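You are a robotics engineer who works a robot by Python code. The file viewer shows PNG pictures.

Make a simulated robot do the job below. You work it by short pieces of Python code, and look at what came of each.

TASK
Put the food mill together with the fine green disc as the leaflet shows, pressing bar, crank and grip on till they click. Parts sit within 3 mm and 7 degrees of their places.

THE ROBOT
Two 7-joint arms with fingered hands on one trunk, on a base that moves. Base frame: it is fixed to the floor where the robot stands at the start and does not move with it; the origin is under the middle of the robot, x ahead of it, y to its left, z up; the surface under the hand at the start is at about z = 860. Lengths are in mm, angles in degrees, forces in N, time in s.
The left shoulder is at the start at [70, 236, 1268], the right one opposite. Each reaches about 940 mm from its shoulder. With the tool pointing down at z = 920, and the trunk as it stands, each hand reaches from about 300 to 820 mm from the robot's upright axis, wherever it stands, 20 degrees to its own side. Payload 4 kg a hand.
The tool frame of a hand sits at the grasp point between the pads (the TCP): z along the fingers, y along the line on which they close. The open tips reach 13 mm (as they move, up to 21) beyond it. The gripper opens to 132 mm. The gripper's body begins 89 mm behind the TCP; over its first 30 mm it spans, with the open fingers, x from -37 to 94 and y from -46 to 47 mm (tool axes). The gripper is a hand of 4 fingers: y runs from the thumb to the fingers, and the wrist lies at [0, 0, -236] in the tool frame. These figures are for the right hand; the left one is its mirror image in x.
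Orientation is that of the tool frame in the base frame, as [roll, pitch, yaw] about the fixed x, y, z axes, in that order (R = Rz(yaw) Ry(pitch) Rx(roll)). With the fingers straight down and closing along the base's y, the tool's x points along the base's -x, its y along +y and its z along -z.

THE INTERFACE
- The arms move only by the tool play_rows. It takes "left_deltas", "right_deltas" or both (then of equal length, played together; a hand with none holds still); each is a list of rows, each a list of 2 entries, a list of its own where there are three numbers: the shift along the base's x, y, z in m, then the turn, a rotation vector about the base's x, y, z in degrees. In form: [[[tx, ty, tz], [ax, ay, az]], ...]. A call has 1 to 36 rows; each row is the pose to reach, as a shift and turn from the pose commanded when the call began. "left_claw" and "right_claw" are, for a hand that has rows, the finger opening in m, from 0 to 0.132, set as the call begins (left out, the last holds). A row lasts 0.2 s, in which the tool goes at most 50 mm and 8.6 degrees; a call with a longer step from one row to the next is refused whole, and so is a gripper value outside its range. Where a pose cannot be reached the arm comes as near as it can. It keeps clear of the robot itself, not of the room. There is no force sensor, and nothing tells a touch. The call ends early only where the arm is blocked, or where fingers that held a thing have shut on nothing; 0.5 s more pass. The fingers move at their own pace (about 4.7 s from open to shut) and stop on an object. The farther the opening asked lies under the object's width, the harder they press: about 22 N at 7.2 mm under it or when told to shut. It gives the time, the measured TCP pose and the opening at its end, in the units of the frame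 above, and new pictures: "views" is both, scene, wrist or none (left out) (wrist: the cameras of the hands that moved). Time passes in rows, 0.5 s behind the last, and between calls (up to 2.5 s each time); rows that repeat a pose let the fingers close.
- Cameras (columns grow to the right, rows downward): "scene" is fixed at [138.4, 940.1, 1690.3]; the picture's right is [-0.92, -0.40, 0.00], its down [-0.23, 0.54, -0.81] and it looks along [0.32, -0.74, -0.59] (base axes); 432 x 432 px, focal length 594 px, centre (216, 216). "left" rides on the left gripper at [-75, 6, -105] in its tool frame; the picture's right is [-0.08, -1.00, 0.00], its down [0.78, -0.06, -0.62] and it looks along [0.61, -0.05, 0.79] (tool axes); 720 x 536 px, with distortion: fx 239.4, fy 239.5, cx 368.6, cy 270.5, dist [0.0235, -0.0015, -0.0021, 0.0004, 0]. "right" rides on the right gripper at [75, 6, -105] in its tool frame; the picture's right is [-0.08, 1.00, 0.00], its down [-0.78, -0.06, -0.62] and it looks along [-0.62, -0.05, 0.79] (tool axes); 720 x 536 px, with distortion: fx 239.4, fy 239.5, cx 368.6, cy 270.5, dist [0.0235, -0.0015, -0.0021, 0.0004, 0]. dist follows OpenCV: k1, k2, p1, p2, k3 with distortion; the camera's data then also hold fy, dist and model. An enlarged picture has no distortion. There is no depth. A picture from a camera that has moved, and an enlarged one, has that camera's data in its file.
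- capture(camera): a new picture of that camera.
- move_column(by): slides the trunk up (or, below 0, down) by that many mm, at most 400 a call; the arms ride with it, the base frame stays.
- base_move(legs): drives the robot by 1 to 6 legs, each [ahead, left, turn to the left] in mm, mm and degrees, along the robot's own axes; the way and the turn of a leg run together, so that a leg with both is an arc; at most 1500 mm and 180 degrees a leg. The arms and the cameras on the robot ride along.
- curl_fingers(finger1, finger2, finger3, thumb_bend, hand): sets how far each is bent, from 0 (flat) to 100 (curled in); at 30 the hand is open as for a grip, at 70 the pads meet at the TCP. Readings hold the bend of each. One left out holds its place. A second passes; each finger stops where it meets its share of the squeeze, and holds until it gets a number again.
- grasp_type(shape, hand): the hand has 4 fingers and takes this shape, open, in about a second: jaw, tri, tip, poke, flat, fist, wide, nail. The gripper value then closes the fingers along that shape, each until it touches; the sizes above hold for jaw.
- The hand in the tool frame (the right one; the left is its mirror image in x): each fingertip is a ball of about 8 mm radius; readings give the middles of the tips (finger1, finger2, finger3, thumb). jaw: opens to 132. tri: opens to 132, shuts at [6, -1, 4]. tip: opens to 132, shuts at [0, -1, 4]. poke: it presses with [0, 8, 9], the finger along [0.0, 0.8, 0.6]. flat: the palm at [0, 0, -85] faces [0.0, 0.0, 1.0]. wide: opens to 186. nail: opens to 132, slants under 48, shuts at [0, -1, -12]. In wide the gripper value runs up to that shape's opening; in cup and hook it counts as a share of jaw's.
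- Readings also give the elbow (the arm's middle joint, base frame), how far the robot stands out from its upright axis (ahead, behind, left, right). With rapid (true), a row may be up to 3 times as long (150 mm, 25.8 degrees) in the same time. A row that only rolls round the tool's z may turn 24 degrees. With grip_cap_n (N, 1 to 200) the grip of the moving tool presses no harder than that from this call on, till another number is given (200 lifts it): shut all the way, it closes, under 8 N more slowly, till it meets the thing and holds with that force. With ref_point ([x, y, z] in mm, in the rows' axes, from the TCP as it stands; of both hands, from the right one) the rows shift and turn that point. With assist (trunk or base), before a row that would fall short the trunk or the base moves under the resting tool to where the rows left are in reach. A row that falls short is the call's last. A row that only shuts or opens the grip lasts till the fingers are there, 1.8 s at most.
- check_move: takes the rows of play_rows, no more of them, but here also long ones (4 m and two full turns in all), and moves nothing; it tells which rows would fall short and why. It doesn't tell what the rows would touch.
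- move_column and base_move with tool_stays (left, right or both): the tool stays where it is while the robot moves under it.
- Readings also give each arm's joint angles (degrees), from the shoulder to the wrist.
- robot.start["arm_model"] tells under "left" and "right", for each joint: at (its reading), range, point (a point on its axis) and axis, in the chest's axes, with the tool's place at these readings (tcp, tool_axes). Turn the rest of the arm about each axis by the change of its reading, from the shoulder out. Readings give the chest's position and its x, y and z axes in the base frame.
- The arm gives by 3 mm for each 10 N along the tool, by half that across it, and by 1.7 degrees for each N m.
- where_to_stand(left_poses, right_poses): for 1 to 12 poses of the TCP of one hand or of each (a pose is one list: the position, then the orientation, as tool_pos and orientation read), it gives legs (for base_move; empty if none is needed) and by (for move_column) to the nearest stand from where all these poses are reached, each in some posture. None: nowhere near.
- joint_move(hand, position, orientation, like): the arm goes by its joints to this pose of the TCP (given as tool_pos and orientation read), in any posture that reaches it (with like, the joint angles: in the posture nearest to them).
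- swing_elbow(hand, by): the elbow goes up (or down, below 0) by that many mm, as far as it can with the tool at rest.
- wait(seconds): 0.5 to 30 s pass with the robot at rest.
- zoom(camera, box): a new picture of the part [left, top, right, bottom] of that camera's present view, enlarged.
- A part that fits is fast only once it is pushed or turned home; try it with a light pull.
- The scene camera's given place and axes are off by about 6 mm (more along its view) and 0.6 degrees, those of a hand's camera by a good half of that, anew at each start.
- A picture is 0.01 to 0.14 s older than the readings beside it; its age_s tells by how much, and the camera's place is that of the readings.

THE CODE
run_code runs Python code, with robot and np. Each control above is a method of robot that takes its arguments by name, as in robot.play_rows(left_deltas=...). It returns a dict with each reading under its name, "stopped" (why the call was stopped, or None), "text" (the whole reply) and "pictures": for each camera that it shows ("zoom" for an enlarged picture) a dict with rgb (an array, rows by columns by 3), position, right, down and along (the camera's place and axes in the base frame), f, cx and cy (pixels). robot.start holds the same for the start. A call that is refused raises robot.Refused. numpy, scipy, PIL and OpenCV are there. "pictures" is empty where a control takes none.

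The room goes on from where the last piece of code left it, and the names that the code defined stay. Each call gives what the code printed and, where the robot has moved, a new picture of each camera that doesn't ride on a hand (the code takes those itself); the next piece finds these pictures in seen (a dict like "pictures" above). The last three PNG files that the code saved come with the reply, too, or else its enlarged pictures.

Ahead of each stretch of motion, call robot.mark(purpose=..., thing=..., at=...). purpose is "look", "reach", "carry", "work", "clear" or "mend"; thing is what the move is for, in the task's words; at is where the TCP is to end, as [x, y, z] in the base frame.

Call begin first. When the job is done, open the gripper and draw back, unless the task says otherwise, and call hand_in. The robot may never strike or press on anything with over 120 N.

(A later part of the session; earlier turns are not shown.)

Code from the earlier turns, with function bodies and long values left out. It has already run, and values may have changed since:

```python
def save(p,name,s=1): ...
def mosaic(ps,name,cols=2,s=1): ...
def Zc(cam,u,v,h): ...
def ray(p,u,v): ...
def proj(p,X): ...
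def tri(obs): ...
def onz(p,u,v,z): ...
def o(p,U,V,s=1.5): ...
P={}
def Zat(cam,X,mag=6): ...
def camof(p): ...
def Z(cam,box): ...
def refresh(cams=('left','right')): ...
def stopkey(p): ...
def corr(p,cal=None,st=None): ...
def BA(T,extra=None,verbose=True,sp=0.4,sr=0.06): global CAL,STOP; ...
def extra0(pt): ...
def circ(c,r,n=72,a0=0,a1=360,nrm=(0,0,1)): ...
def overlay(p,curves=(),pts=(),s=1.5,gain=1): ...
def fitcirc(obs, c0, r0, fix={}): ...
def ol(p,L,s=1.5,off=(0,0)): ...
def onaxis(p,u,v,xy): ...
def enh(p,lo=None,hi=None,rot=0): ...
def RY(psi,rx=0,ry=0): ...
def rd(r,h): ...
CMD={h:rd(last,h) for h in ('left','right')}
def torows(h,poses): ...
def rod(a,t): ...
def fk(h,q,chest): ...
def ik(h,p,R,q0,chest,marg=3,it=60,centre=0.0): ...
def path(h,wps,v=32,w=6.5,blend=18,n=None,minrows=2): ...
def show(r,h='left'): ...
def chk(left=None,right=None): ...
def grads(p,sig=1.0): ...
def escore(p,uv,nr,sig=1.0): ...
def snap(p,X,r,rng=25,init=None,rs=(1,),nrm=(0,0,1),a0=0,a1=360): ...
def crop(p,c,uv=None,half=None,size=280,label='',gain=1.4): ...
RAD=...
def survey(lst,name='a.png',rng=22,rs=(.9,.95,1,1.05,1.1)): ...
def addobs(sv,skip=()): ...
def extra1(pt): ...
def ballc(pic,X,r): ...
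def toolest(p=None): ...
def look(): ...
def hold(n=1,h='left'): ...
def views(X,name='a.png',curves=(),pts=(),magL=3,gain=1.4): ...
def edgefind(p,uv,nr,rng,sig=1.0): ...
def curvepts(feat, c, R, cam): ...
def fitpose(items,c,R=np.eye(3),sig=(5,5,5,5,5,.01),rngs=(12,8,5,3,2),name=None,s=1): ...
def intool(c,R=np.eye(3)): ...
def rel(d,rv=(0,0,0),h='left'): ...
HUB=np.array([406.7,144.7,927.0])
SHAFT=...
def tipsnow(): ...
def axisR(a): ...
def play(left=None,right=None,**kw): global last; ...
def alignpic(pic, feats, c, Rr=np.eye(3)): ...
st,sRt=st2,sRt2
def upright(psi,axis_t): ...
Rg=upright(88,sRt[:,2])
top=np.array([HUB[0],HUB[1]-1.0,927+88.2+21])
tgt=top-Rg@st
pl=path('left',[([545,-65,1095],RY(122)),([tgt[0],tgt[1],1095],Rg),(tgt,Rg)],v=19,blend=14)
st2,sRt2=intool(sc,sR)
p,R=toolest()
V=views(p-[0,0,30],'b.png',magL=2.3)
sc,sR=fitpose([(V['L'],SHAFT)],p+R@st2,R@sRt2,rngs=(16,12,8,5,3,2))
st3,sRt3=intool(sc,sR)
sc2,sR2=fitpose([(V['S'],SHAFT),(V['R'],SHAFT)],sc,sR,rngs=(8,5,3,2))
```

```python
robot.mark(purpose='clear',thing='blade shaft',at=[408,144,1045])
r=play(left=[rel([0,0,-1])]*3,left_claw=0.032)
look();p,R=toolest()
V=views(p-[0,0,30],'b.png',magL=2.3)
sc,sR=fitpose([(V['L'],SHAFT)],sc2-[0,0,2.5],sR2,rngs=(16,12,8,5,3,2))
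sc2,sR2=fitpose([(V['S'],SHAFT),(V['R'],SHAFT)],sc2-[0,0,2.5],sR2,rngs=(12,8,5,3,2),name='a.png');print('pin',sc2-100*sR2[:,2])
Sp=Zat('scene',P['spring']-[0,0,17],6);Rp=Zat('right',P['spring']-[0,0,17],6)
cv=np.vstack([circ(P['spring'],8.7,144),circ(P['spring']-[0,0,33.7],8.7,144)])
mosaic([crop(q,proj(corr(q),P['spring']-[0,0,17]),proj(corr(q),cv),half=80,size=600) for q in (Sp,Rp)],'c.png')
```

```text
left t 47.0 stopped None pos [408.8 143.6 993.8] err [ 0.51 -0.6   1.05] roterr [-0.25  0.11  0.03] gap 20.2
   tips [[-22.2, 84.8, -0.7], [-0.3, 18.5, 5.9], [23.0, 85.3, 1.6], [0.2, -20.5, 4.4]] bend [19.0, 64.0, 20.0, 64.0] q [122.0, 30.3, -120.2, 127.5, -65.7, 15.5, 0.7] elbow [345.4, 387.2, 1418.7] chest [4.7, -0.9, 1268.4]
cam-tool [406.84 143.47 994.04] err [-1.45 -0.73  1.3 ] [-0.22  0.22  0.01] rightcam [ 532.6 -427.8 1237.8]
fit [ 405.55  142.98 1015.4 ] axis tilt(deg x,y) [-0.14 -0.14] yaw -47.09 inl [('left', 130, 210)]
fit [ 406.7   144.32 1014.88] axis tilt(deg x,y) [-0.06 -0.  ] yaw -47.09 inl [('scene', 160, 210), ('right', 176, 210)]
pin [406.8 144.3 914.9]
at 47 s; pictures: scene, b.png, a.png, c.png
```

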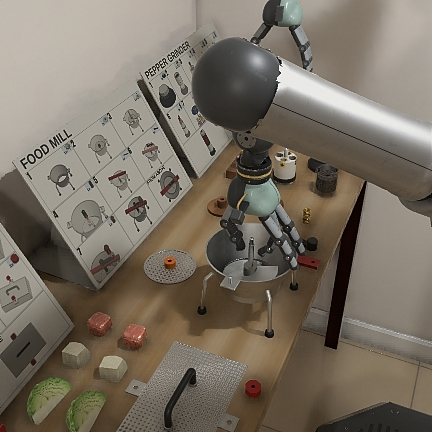

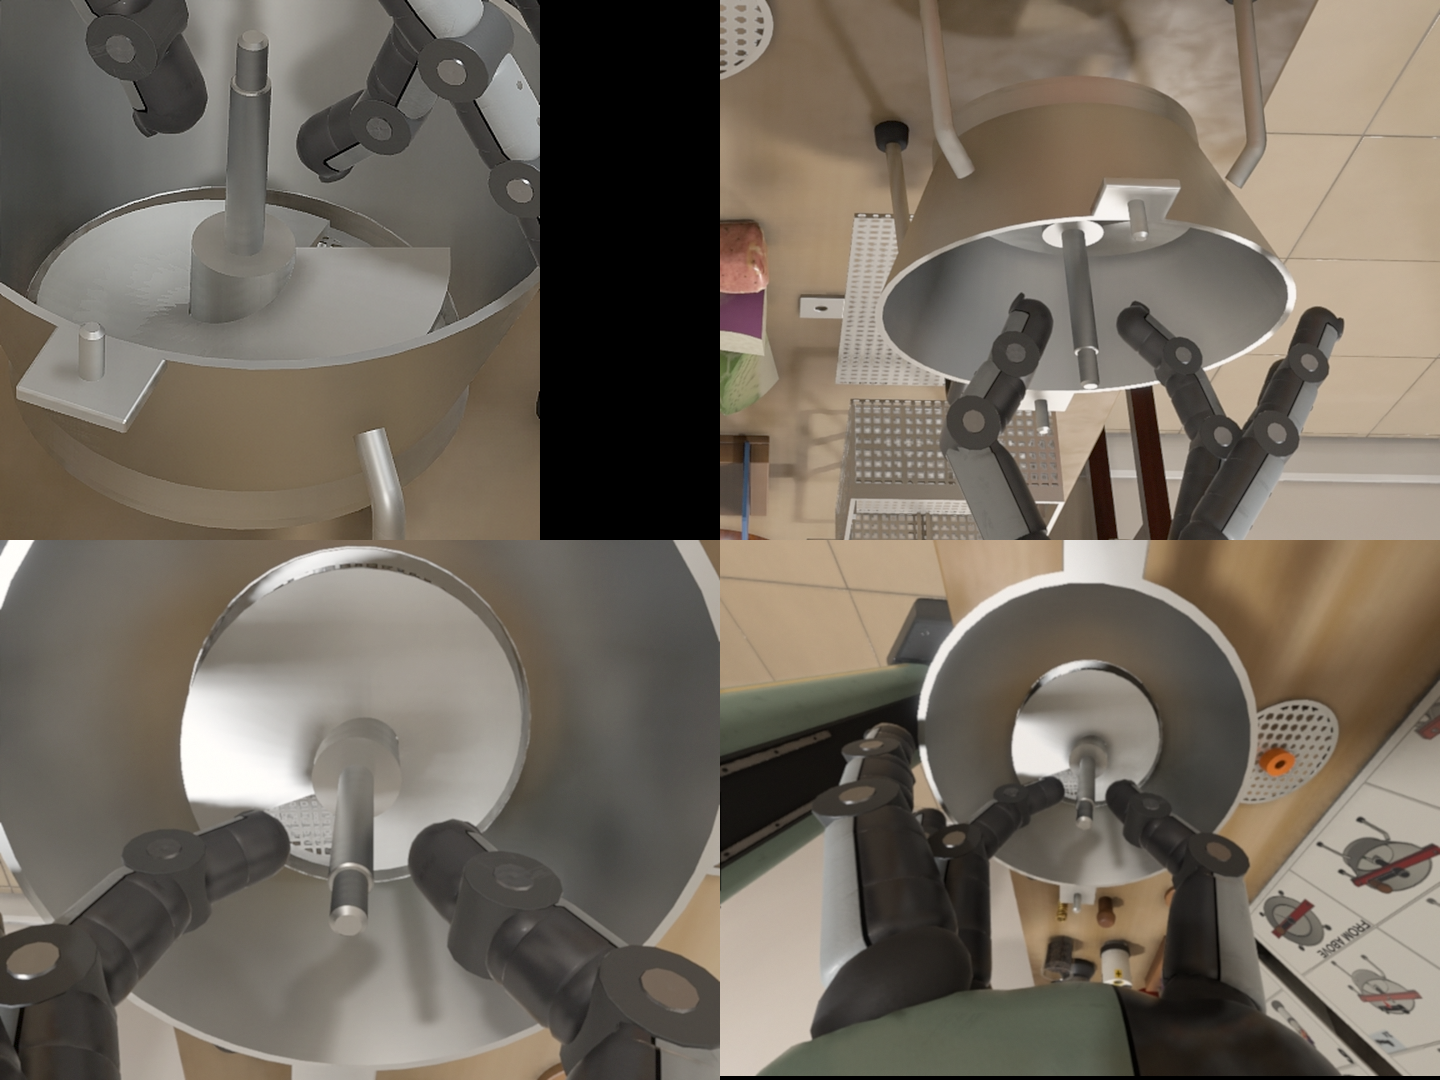

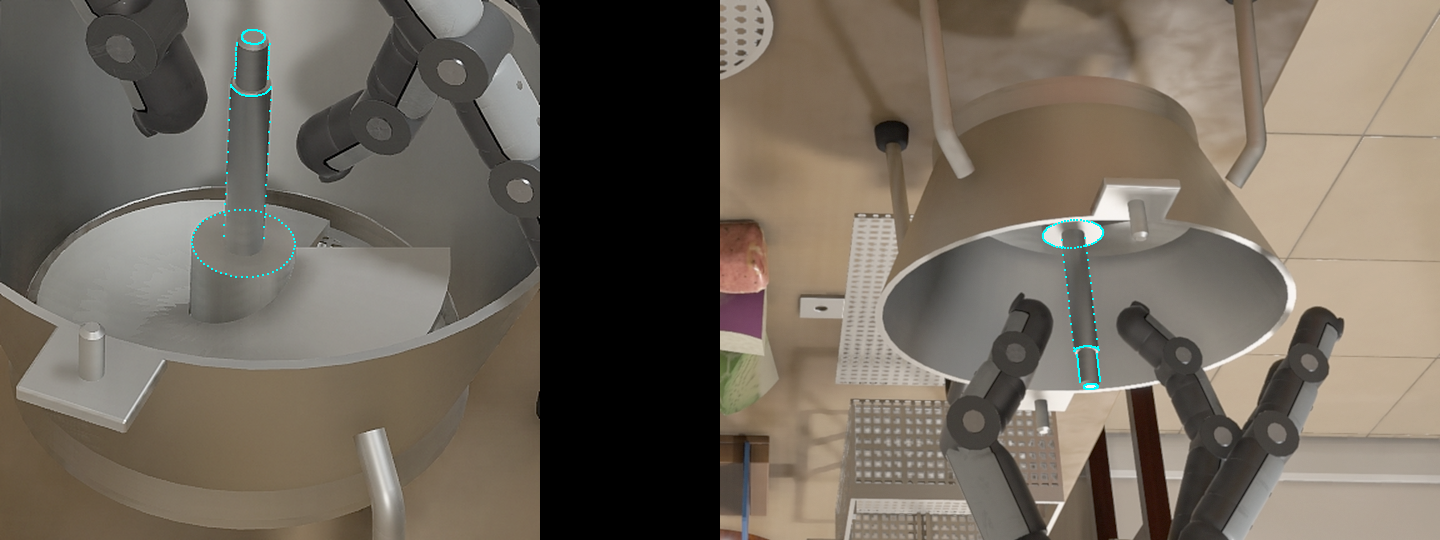

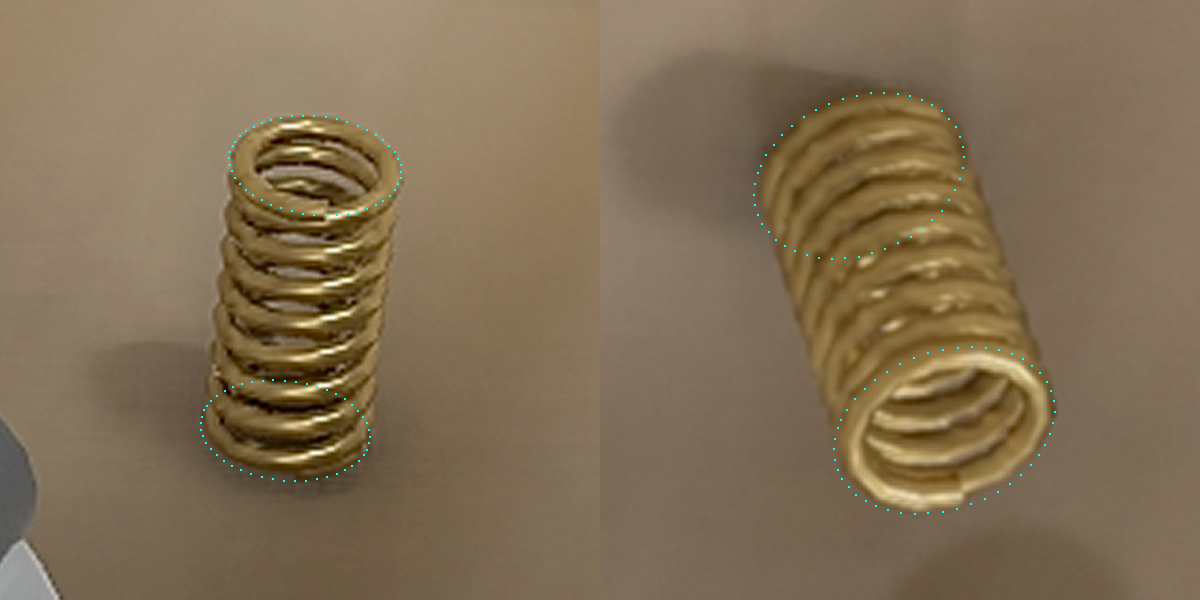

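```python
TOP=sc2.copy()
SPR=np.array([376.9,-148.0,894.2])
robot.mark(purpose='reach',thing='spring',at=[378.4,-148,890])
p0,Rr=CMD['left'];g=SPR-RY(88)@np.array([.1,1.5,0])
pl=path('left',[([p0[0],p0[1],1045],RY(88)),([390,-40,1040],RY(88)),([g[0],g[1],975],RY(88)),([g[0],g[1],912],RY(88))],v=28,blend=12)
print(np.array([p for p,R in pl]));assert chk(left=pl)
r=play(left=pl,left_claw=0.032,grip_cap_n=8)
look();p,R=toolest()
SPRING=[('circ',(0,0,0),8.5),('cyl',(0,0),8.5,-33,-1),('near',(0,0,-33.5),8.5)]
V=views(SPR,'b.png',magL=4)
sc,sR=fitpose([(V['L'],SPRING)],SPR,sig=(5,5,.5,.05,.05,.01),rngs=(16,12,8,5,3),name='a.png',s=1.5);print(intool(sc)[0])
```

```text
[[ 408.3  144.2  999.5]
 [ 408.3  144.1 1019.6]
 [ 407.7  138.7 1040.7]
 [ 405.5  116.3 1044.2]
 [ 402.9   89.8 1043.5]
 [ 400.2   63.2 1042.8]
 [ 397.6   36.7 1042.1]
 [ 395.    10.1 1041.4]
 [ 392.3  -16.4 1040.6]
 [ 389.8  -42.1 1036.8]
 [ 387.3  -65.3 1024.7]
 [ 384.8  -88.1 1011.1]
 [ 382.4 -110.8  997.3]
 [ 380.  -133.2  983.4]
 [ 378.5 -146.8  964.5]
 [ 378.4 -147.9  938.4]
 [ 378.4 -148.   918.6]
 [ 378.4 -148.   912. ]]
left t 51.1 stopped None pos [ 376.6 -149.2  912. ] err [-1.8  -1.25  0.  ] roterr [ 0.2  -0.01  0.  ] gap 32.1
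   tips [[-23.3, 101.8, -12.8], [0.0, 24.0, 5.1], [22.5, 100.6, -10.0], [0.0, -25.9, 3.6]] bend [1.0, 60.0, 3.0, 61.0] q [108.0, -16.8, -114.2, 94.6, -59.3, 14.7, 19.8] elbow [381.0, 108.2, 1352.6] chest [3.8, -2.5, 1267.3]
cam-tool [ 376.54 -151.25  910.92] err [-1.86 -3.3  -1.08] [ 0.06 -0.01 -0.04] rightcam [ 532.5 -428.3 1237.7]
fit [ 375.93 -148.61  894.01] axis tilt(deg x,y) [-0.  0.] yaw 0.0 inl [('left', 65, 120)]
[-2.6  0.7 16.9]
at 51 s; pictures: scene, b.png, a.png
```

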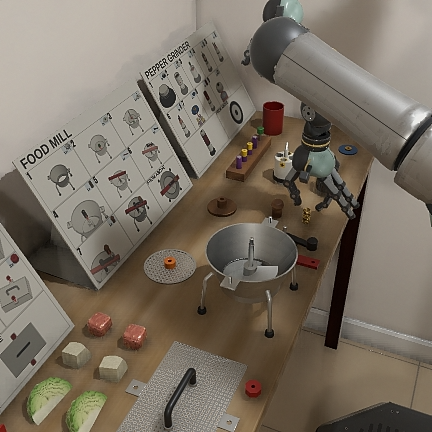

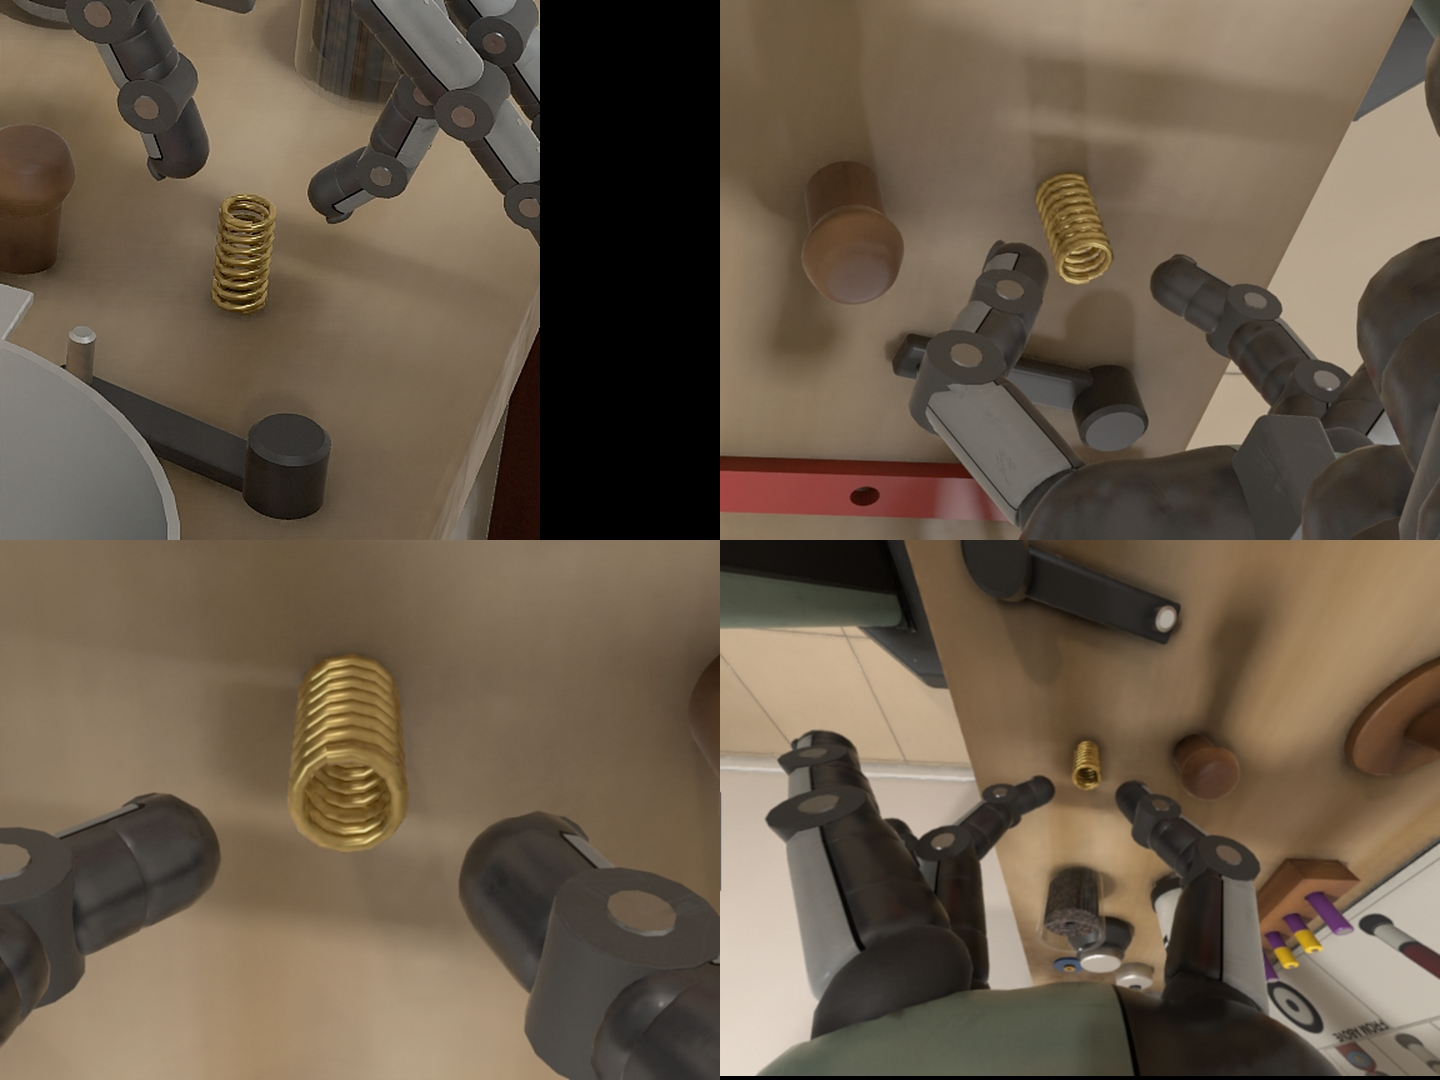

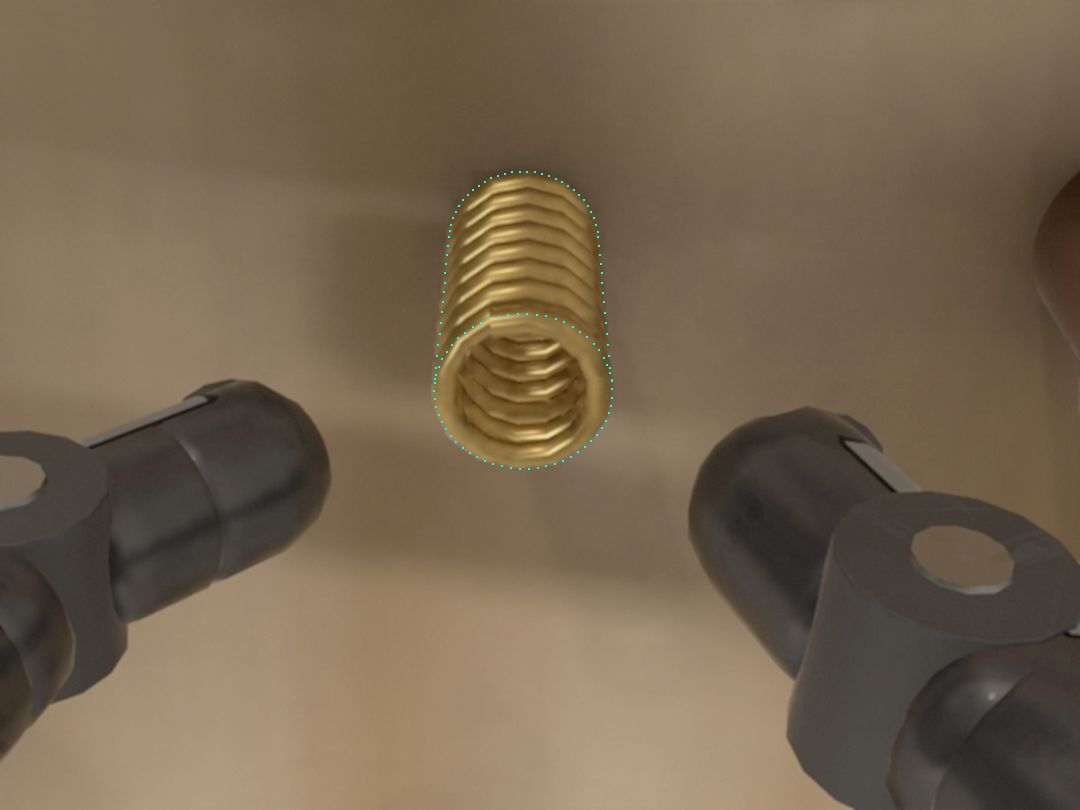

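```python
Rt=CMD['left'][1]
r=play(left=path('left',[rel(Rt@np.array([-2.6,-.7,22.5]))],v=10))
look()
L=Zat('left',SPR,4)
sc,sR=fitpose([(L,SPRING)],SPR,sig=(5,5,.5,.05,.05,.01),rngs=(16,12,8,5,3));st=intool(sc)[0];print(st)
if abs(st[0])<0.8 and abs(st[1]-1.4)<1.3:
    r=play(left=hold(1),left_claw=0.0,grip_cap_n=7)
    look()
    V=views(SPR,'b.png',magL=4)
    sc,sR=fitpose([(V['L'],SPRING)],sc,sig=(5,5,.5,5,5,.01),rngs=(18,12,8,5,3),name='a.png');st,sRt=intool(sc,sR);print(st,np.degrees(sRt[:2,2]))
```

```text
left t 52.6 stopped None pos [ 378.3 -146.9  888.8] err [-0.89 -1.52 -0.7 ] roterr [ 0.1 -0.   0. ] gap 32.1
   tips [[-23.3, 101.8, -12.8], [0.0, 24.0, 5.1], [22.5, 100.6, -10.0], [0.0, -25.9, 3.6]] bend [1.0, 60.0, 3.0, 61.0] q [106.1, -17.4, -117.1, 94.1, -57.1, 13.0, 19.6] elbow [384.1, 105.8, 1342.2] chest [4.7, -3.4, 1267.9]
cam-tool [ 378.32 -146.39  888.17] err [-0.87 -1.01 -1.33] [ 0.1  -0.03 -0.08] rightcam [ 532.6 -428.3 1237.7]
fit [ 376.11 -146.96  894.3 ] axis tilt(deg x,y) [-0. -0.] yaw -0.0 inl [('left', 71, 120)]
[ 0.6  2.2 -6.1]
left t 54.3 stopped None pos [ 377.8 -146.4  889. ] err [-1.39 -1.02 -0.5 ] roterr [ 0.1 -0.   0. ] gap 14.1
   tips [[-22.9, 94.6, -5.2], [0.6, 15.0, 3.9], [23.4, 93.6, -5.5], [-0.4, -14.4, 2.8]] bend [11.0, 66.0, 11.0, 66.0] q [106.1, -17.4, -117.1, 94.2, -57.1, 12.9, 19.7] elbow [384.1, 105.8, 1342.2] chest [4.7, -3.3, 1267.9]
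cam-tool [ 377.87 -145.88  888.37] err [-1.32 -0.5  -1.13] [ 0.1  -0.05 -0.08] rightcam [ 532.6 -428.3 1237.7]
fit [ 374.86 -147.79  894.06] axis tilt(deg x,y) [-2.77  0.91] yaw 0.02 inl [('left', 69, 120)]
[ 2.   2.9 -5.7] [-0.9  2.8]
at 54 s; pictures: scene, b.png, a.png
```

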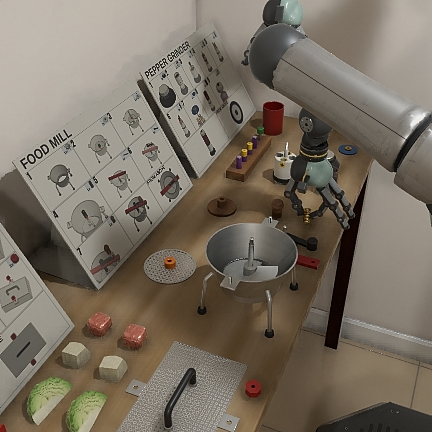

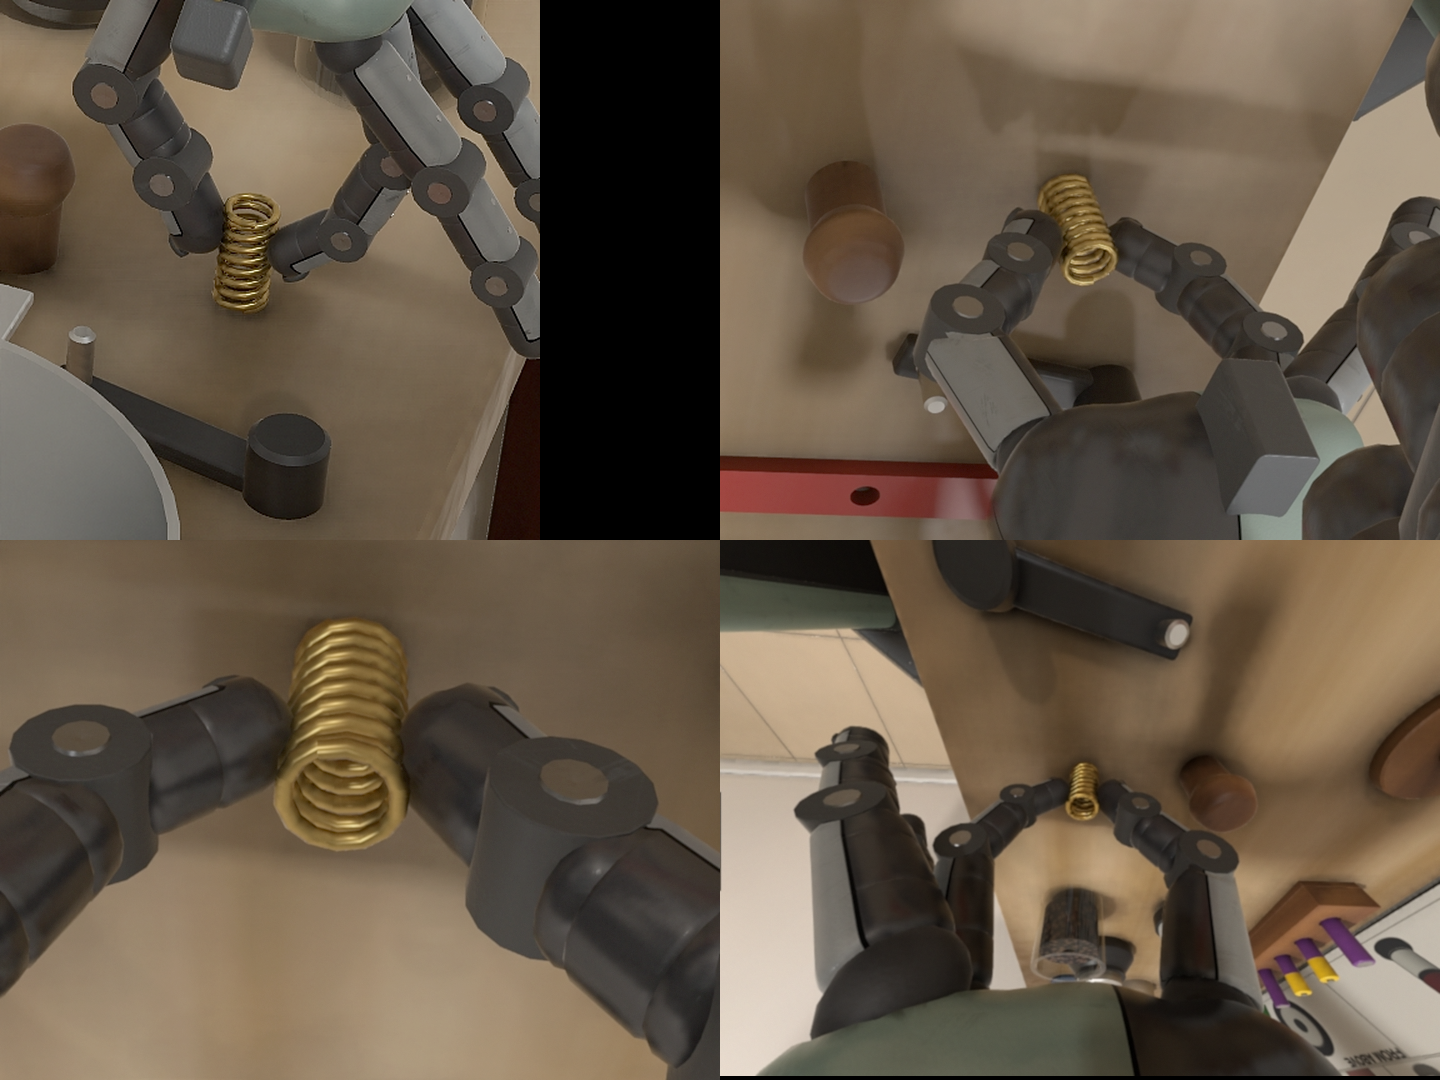

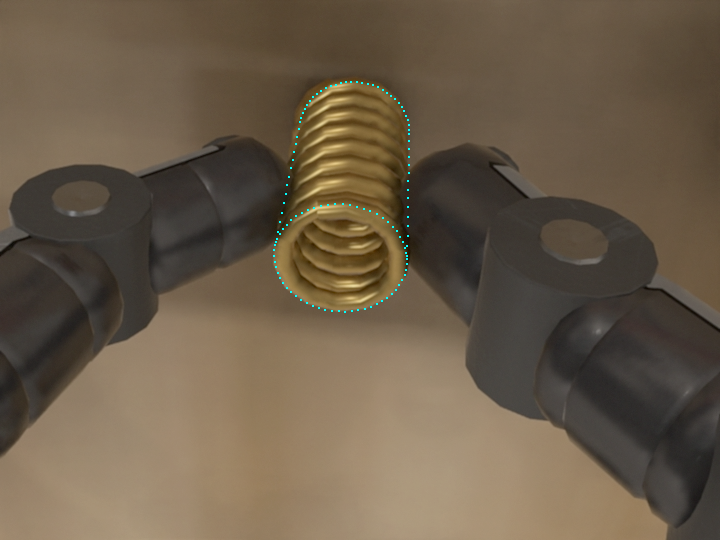

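```python
robot.mark(purpose='carry',thing='spring',at=[409,146,992])
r=play(left=path('left',[rel([0,0,10])],v=7))
look();p,R=toolest()
L=Zat('left',p+R@st,4)
sc,sR=fitpose([(L,SPRING)],p+R@st,R@sRt,sig=(5,5,.3,5,5,.01),rngs=(12,8,5,3),name='a.png');st2,sRt2=intool(sc,sR);print(st2,np.degrees(sRt2[:2,2]))
```

```text
left t 55.3 stopped None pos [ 377.5 -146.7  898.9] err [-1.69 -1.32 -0.6 ] roterr [ 0.1 -0.   0. ] gap 14.7
   tips [[-22.6, 79.0, 3.8], [0.6, 15.0, 3.9], [22.9, 79.2, 3.2], [-0.4, -14.4, 2.8]] bend [25.0, 66.0, 25.0, 66.0] q [107.2, -16.9, -116.0, 94.8, -57.7, 13.7, 19.9] elbow [382.1, 108.6, 1352.2] chest [4.7, -3.2, 1267.9]
cam-tool [ 377.94 -145.47  897.33] err [-1.25 -0.09 -2.17] [ 0.05 -0.03 -0.07] rightcam [ 532.6 -428.1 1237.8]
fit [ 374.63 -147.04  902.98] axis tilt(deg x,y) [-3.2   1.94] yaw 0.08 inl [('left', 54, 120)]
[ 1.7  3.2 -5.6] [-1.9  3.2]
at 55 s; pictures: scene, a.png
```

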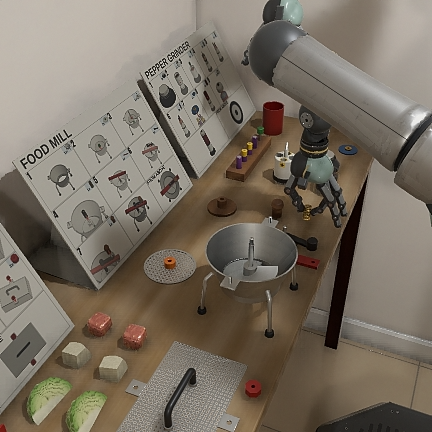

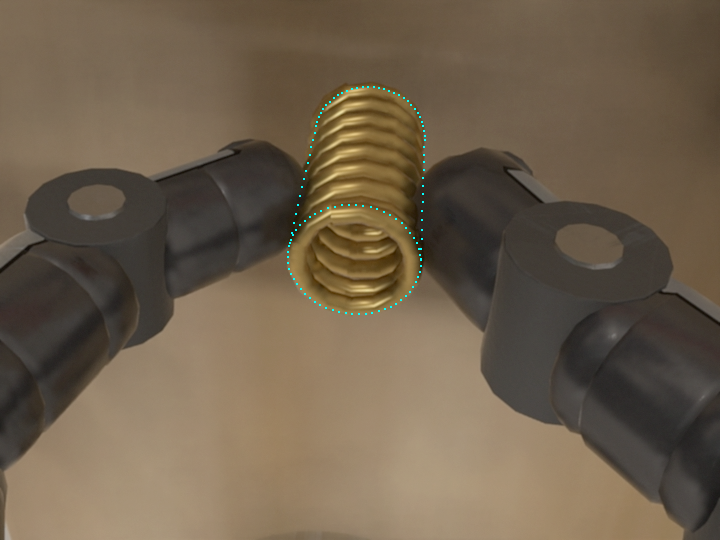

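```python
st=np.array([1.8,3.1,-5.6]);ax=np.array([-np.radians(1.0),np.radians(2.7),-1]);ax/=np.linalg.norm(ax)
Rg=upright(88,ax)
tgt=np.array([TOP[0],TOP[1],TOP[2]+8+34])-Rg@st;print(tgt)
p0=CMD['left'][0]
pl=path('left',[(p0+[0,5,50],RY(88)),([392,-40,1064],Rg),(tgt+[0,0,12],Rg),(tgt,Rg)],v=26,blend=12)
print(np.array([p for p,R in pl]));assert chk(left=pl)
r=play(left=pl)
look();p,R=toolest()
V=views(p-[0,0,25],'b.png',magL=4)
sc,sR=fitpose([(V['L'],SPRING)],p+R@st,axisR(R@ax),sig=(5,5,.3,5,5,.01),rngs=(12,8,5,3));print(intool(sc)[0],'bottom',sc-34*sR[:,2])
tl,_=fitpose([(V['L'],SHAFT)],TOP,sig=(5,5,2,.1,.1,.01),rngs=(12,8,5,3,2))
sc2,sR2=fitpose([(V['S'],SPRING),(V['R'],SPRING)],sc,sR,rngs=(8,5,3),name='a.png');print('bottom',sc2-34*sR2[:,2])
t2,_=fitpose([(V['S'],SHAFT),(V['R'],SHAFT)],TOP,rngs=(8,5,3,2))
```

```text
[ 409.6  146.1 1051.2]
[[ 379.2 -144.7  905.9]
 [ 379.2 -142.8  924.7]
 [ 379.6 -137.6  948.5]
 [ 381.3 -123.7  968.5]
 [ 383.4 -107.2  987.3]
 [ 385.5  -90.7 1006.2]
 [ 387.6  -74.2 1025. ]
 [ 389.7  -57.7 1043.8]
 [ 391.9  -39.9 1059.7]
 [ 394.2  -16.8 1063.8]
 [ 396.6    8.2 1063.8]
 [ 398.9   33.2 1063.7]
 [ 401.3   58.2 1063.6]
 [ 403.7   83.3 1063.5]
 [ 406.   108.3 1063.3]
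 [ 408.3  132.4 1062.4]
 [ 409.4  144.  1055.3]
 [ 409.6  146.1 1051.2]]
left t 59.4 stopped None pos [ 409.   145.6 1051.5] err [-0.6  -0.52  0.33] roterr [ 0.1   0.1  -0.07] gap 14.7
   tips [[-22.6, 79.0, 3.8], [0.6, 15.0, 3.9], [22.9, 79.2, 3.2], [-0.4, -14.4, 2.8]] bend [25.0, 66.0, 25.0, 66.0] q [128.5, 32.9, -116.5, 126.8, -68.9, 25.5, -1.6] elbow [319.2, 401.2, 1450.2] chest [4.6, -1.9, 1267.2]
cam-tool [ 408.75  147.06 1051.63] err [-0.84  0.94  0.46] [ 0.32  0.07 -0.14] rightcam [ 532.7 -428.1 1237.8]
fit [ 405.97  145.12 1057.41] axis tilt(deg x,y) [ 1.04 -1.47] yaw 0.01 inl [('left', 65, 120)]
[ 1.9  3.  -5.7] bottom [ 405.4  146.  1023.4]
fit [ 406.75  145.69 1016.84] axis tilt(deg x,y) [-0.03 -0.01] yaw -0.0 inl [('left', 116, 210)]
fit [ 406.05  145.88 1058.27] axis tilt(deg x,y) [-0.55  1.99] yaw -0.0 inl [('scene', 65, 120), ('right', 75, 120)]
bottom [ 406.4  144.7 1024.3]
fit [ 406.78  144.15 1014.83] axis tilt(deg x,y) [-0.02 -0.1 ] yaw -0.0 inl [('scene', 172, 210), ('right', 174, 210)]
at 59 s; pictures: scene, b.png, a.png
```

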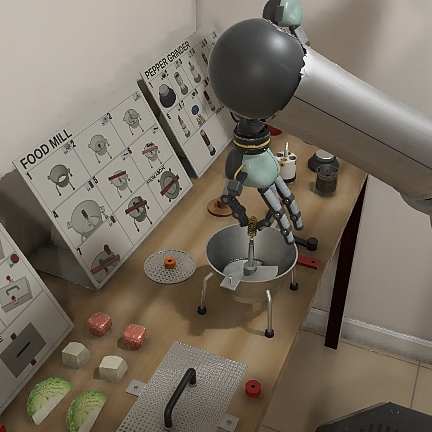

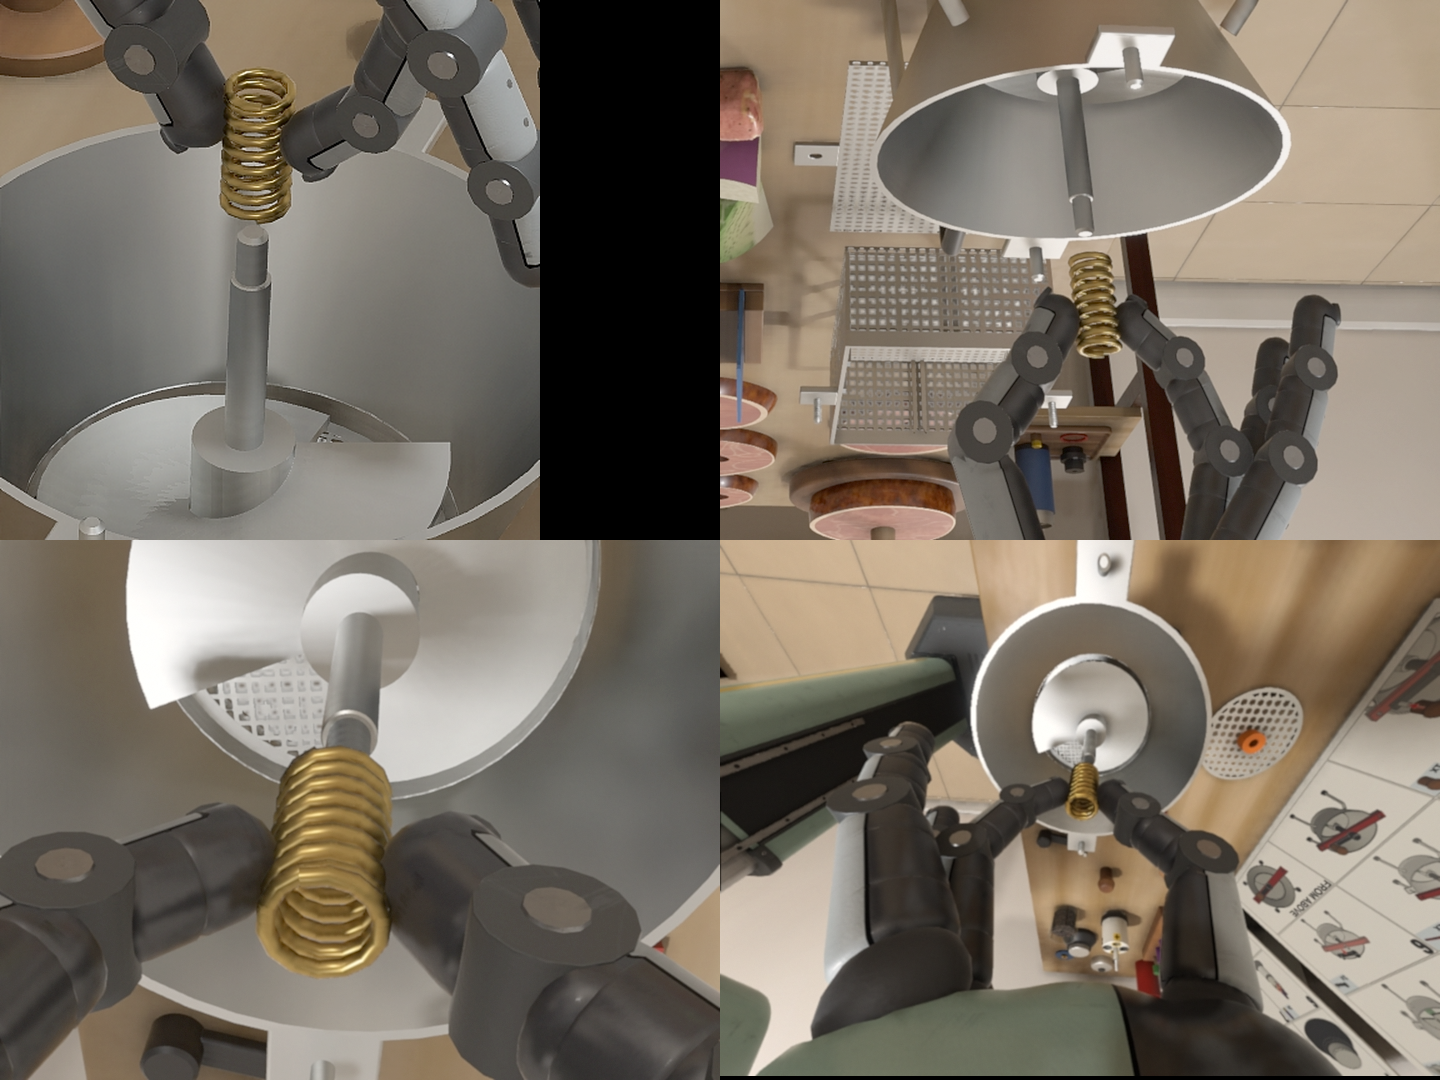

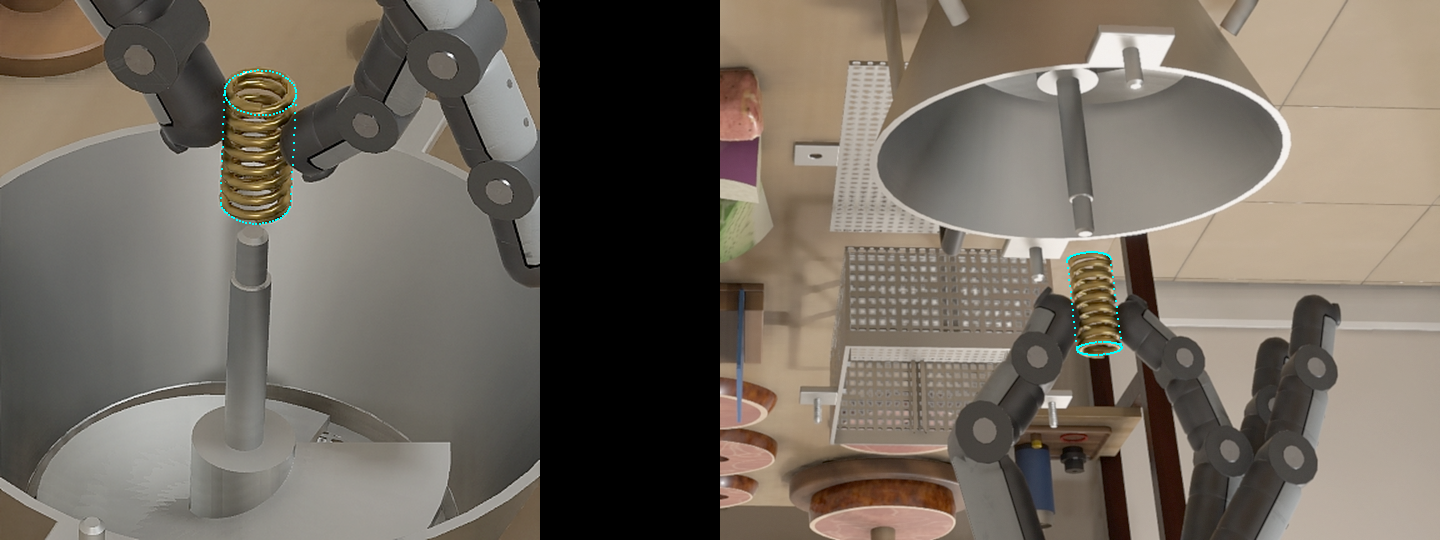

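```python
st,sRt=intool(sc2,sR2)
r=play(left=path('left',[rel([.7,-.8,-6]),rel([.7,-.8,-57.5])],v=7,blend=1.5))
look();p,R=toolest()
V=views(p-[0,0,15],'b.png',magL=3)
sc2,sR2=fitpose([(V['S'],SPRING),(V['R'],SPRING)],p+R@st,R@sRt,rngs=(8,5,3));print('bottom',sc2-34*sR2[:,2])
```

```text
left t 61.8 stopped None pos [408.1 144.7 993.8] err [-2.2  -0.62  0.13] roterr [-0.3   0.01 -0.18] gap 14.7
   tips [[-22.6, 79.0, 3.8], [0.6, 15.0, 3.9], [22.9, 79.2, 3.2], [-0.4, -14.4, 2.8]] bend [25.0, 66.0, 25.0, 66.0] q [121.1, 31.9, -119.3, 126.6, -66.1, 16.6, -1.3] elbow [342.4, 394.6, 1414.1] chest [4.5, -1.5, 1267.3]
cam-tool [410.66 144.31 994.05] err [ 0.37 -1.01  0.38] [-0.24  0.08 -0.05] rightcam [ 532.5 -427.7 1237.9]
fit [ 407.28  143.63 1001.2 ] axis tilt(deg x,y) [-1.59  5.25] yaw 0.14 inl [('scene', 58, 120), ('right', 69, 120)]
bottom [408.2 140.5 967.4]
at 62 s; pictures: scene, b.png
```

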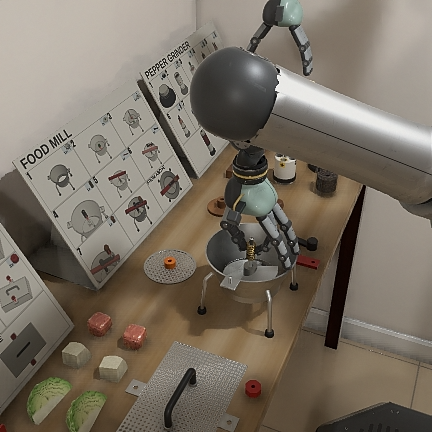

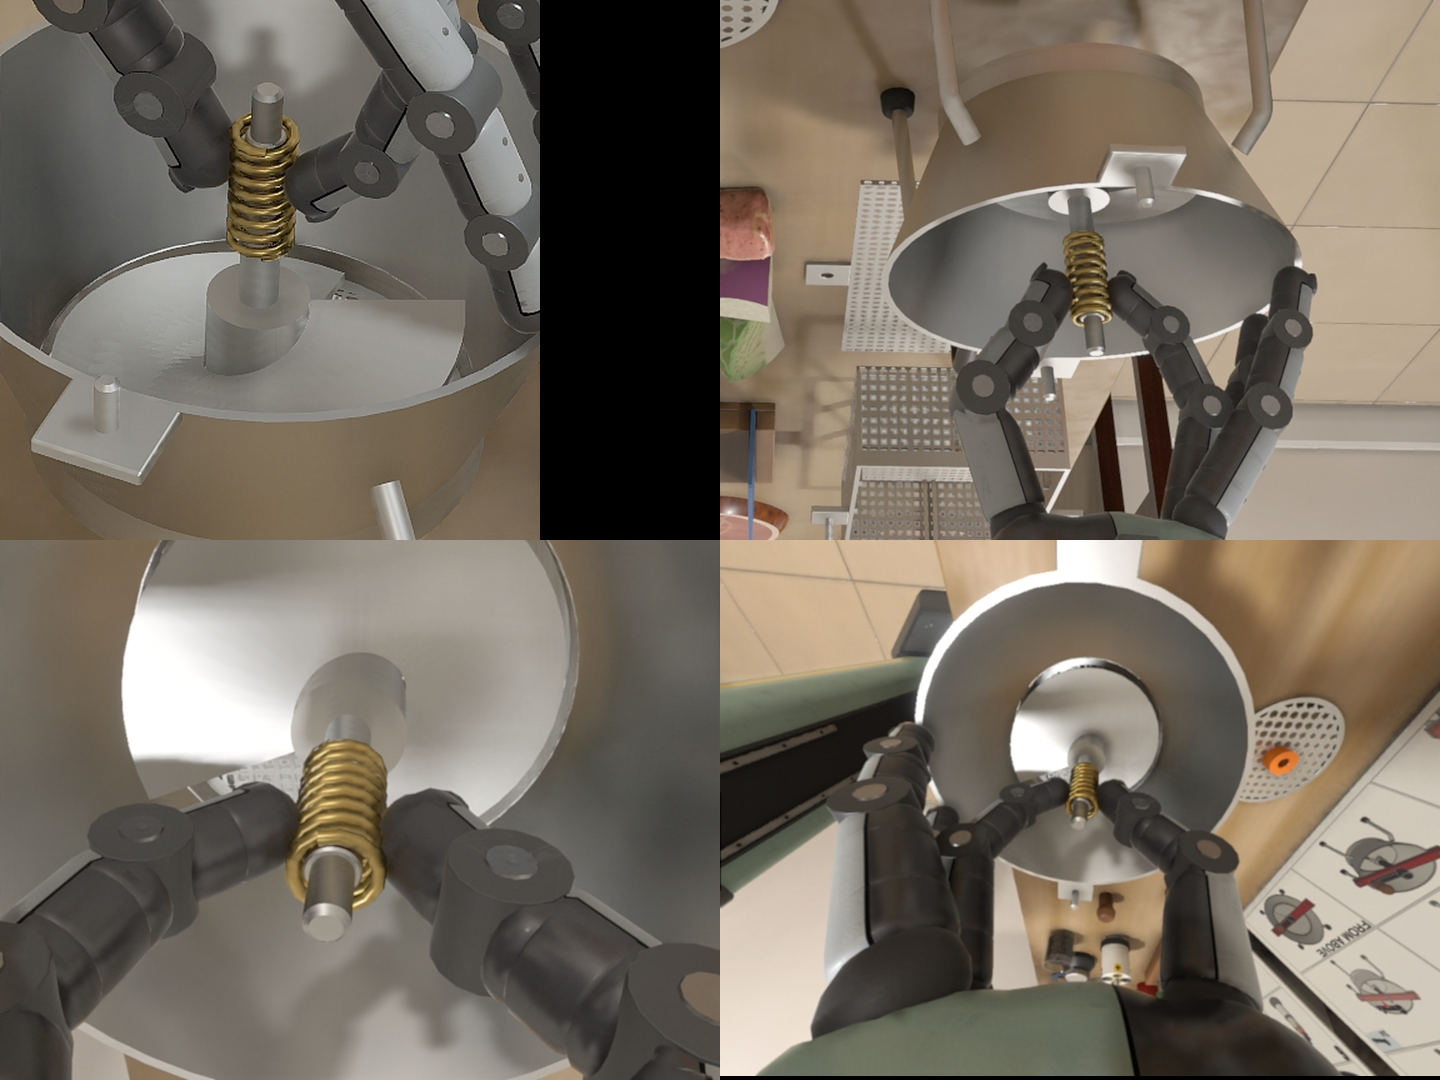

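```python
robot.mark(purpose='clear',thing='spring',at=[410,145,1045])
p0=CMD['left'][0]
r=play(left=hold(3)+path('left',[([p0[0],p0[1],1045],RY(88))],v=18),left_claw=0.06,grip_cap_n=200)
r=robot.grasp_type(shape='jaw',hand='left');last=r;show(r)
look()
V=views(TOP-[0,0,35],'b.png',magL=4)
sp,spR=fitpose([(V['S'],SPRING),(V['R'],SPRING)],TOP-[0,0,66.2-34.5],sig=(3,3,3,.5,.5,.01),rngs=(8,5,3),name='a.png')
SH2=[('circ',(0,0,0),2.8),('circ',(0,0,-66.2),12.9),('cyl',(0,0),5.0,-28,-16),('cyl',(0,0),4.0,-13,-2),('near',(0,0,-14.5),5.0)]
t2,_=fitpose([(V['S'],SH2),(V['R'],SH2)],TOP,rngs=(8,5,3,2))
RAD.update(barMid=5.8,barFar=3.6,barNear=3.6)
sv=survey([('right',n) for n in ('barMid','barFar','barNear','pinR','pinL','crankpin','crankhub')]+[('scene',n) for n in ('barNear','pinR','pinL')]+[('left',n) for n in ('pinR','pinL')],name='c.png',rng=12,rs=(1,))
```

```text
left t 65.3 stopped None pos [ 408.4  144.1 1045.7] err [-1.9  -1.22  0.7 ] roterr [-0.1  0.  -0.1] gap 59.4
   tips [[-23.0, 103.2, -12.3], [-0.4, 38.3, 5.1], [23.6, 102.3, -11.9], [-0.1, -38.6, 3.9]] bend [0.0, 52.0, 1.0, 52.0] q [127.9, 34.6, -116.0, 129.3, -68.0, 21.6, -0.2] elbow [316.0, 409.6, 1442.5] chest [4.0, -0.3, 1266.5]
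left t 66.2 stopped None pos [ 408.5  143.9 1045.4] err [-1.8  -1.42  0.4 ] roterr [-0.1  0.1 -0.1] gap 131.8
   tips [[-23.8, 74.9, 5.3], [-0.5, 72.7, 6.6], [22.8, 74.7, 4.9], [0.4, -71.8, 5.7]] bend [29.0, 31.0, 29.0, 31.0] q [127.8, 34.5, -116.0, 129.2, -68.0, 21.6, -0.2] elbow [316.0, 409.6, 1442.5] chest [4.1, -0.4, 1266.5]
cam-tool [ 409.41  145.57 1045.8 ] err [-0.88  0.25  0.8 ] [-0.08  0.08 -0.24] rightcam [ 532.6 -427.7 1237.9]
fit [406.38 143.92 983.38] axis tilt(deg x,y) [0.15 0.16] yaw -0.0 inl [('scene', 82, 120), ('right', 60, 120)]
fit [ 406.77  144.24 1014.78] axis tilt(deg x,y) [-0.06  0.02] yaw 0.0 inl [('scene', 179, 210), ('right', 176, 210)]
at 66 s; pictures: scene, b.png, a.png, c.png
```

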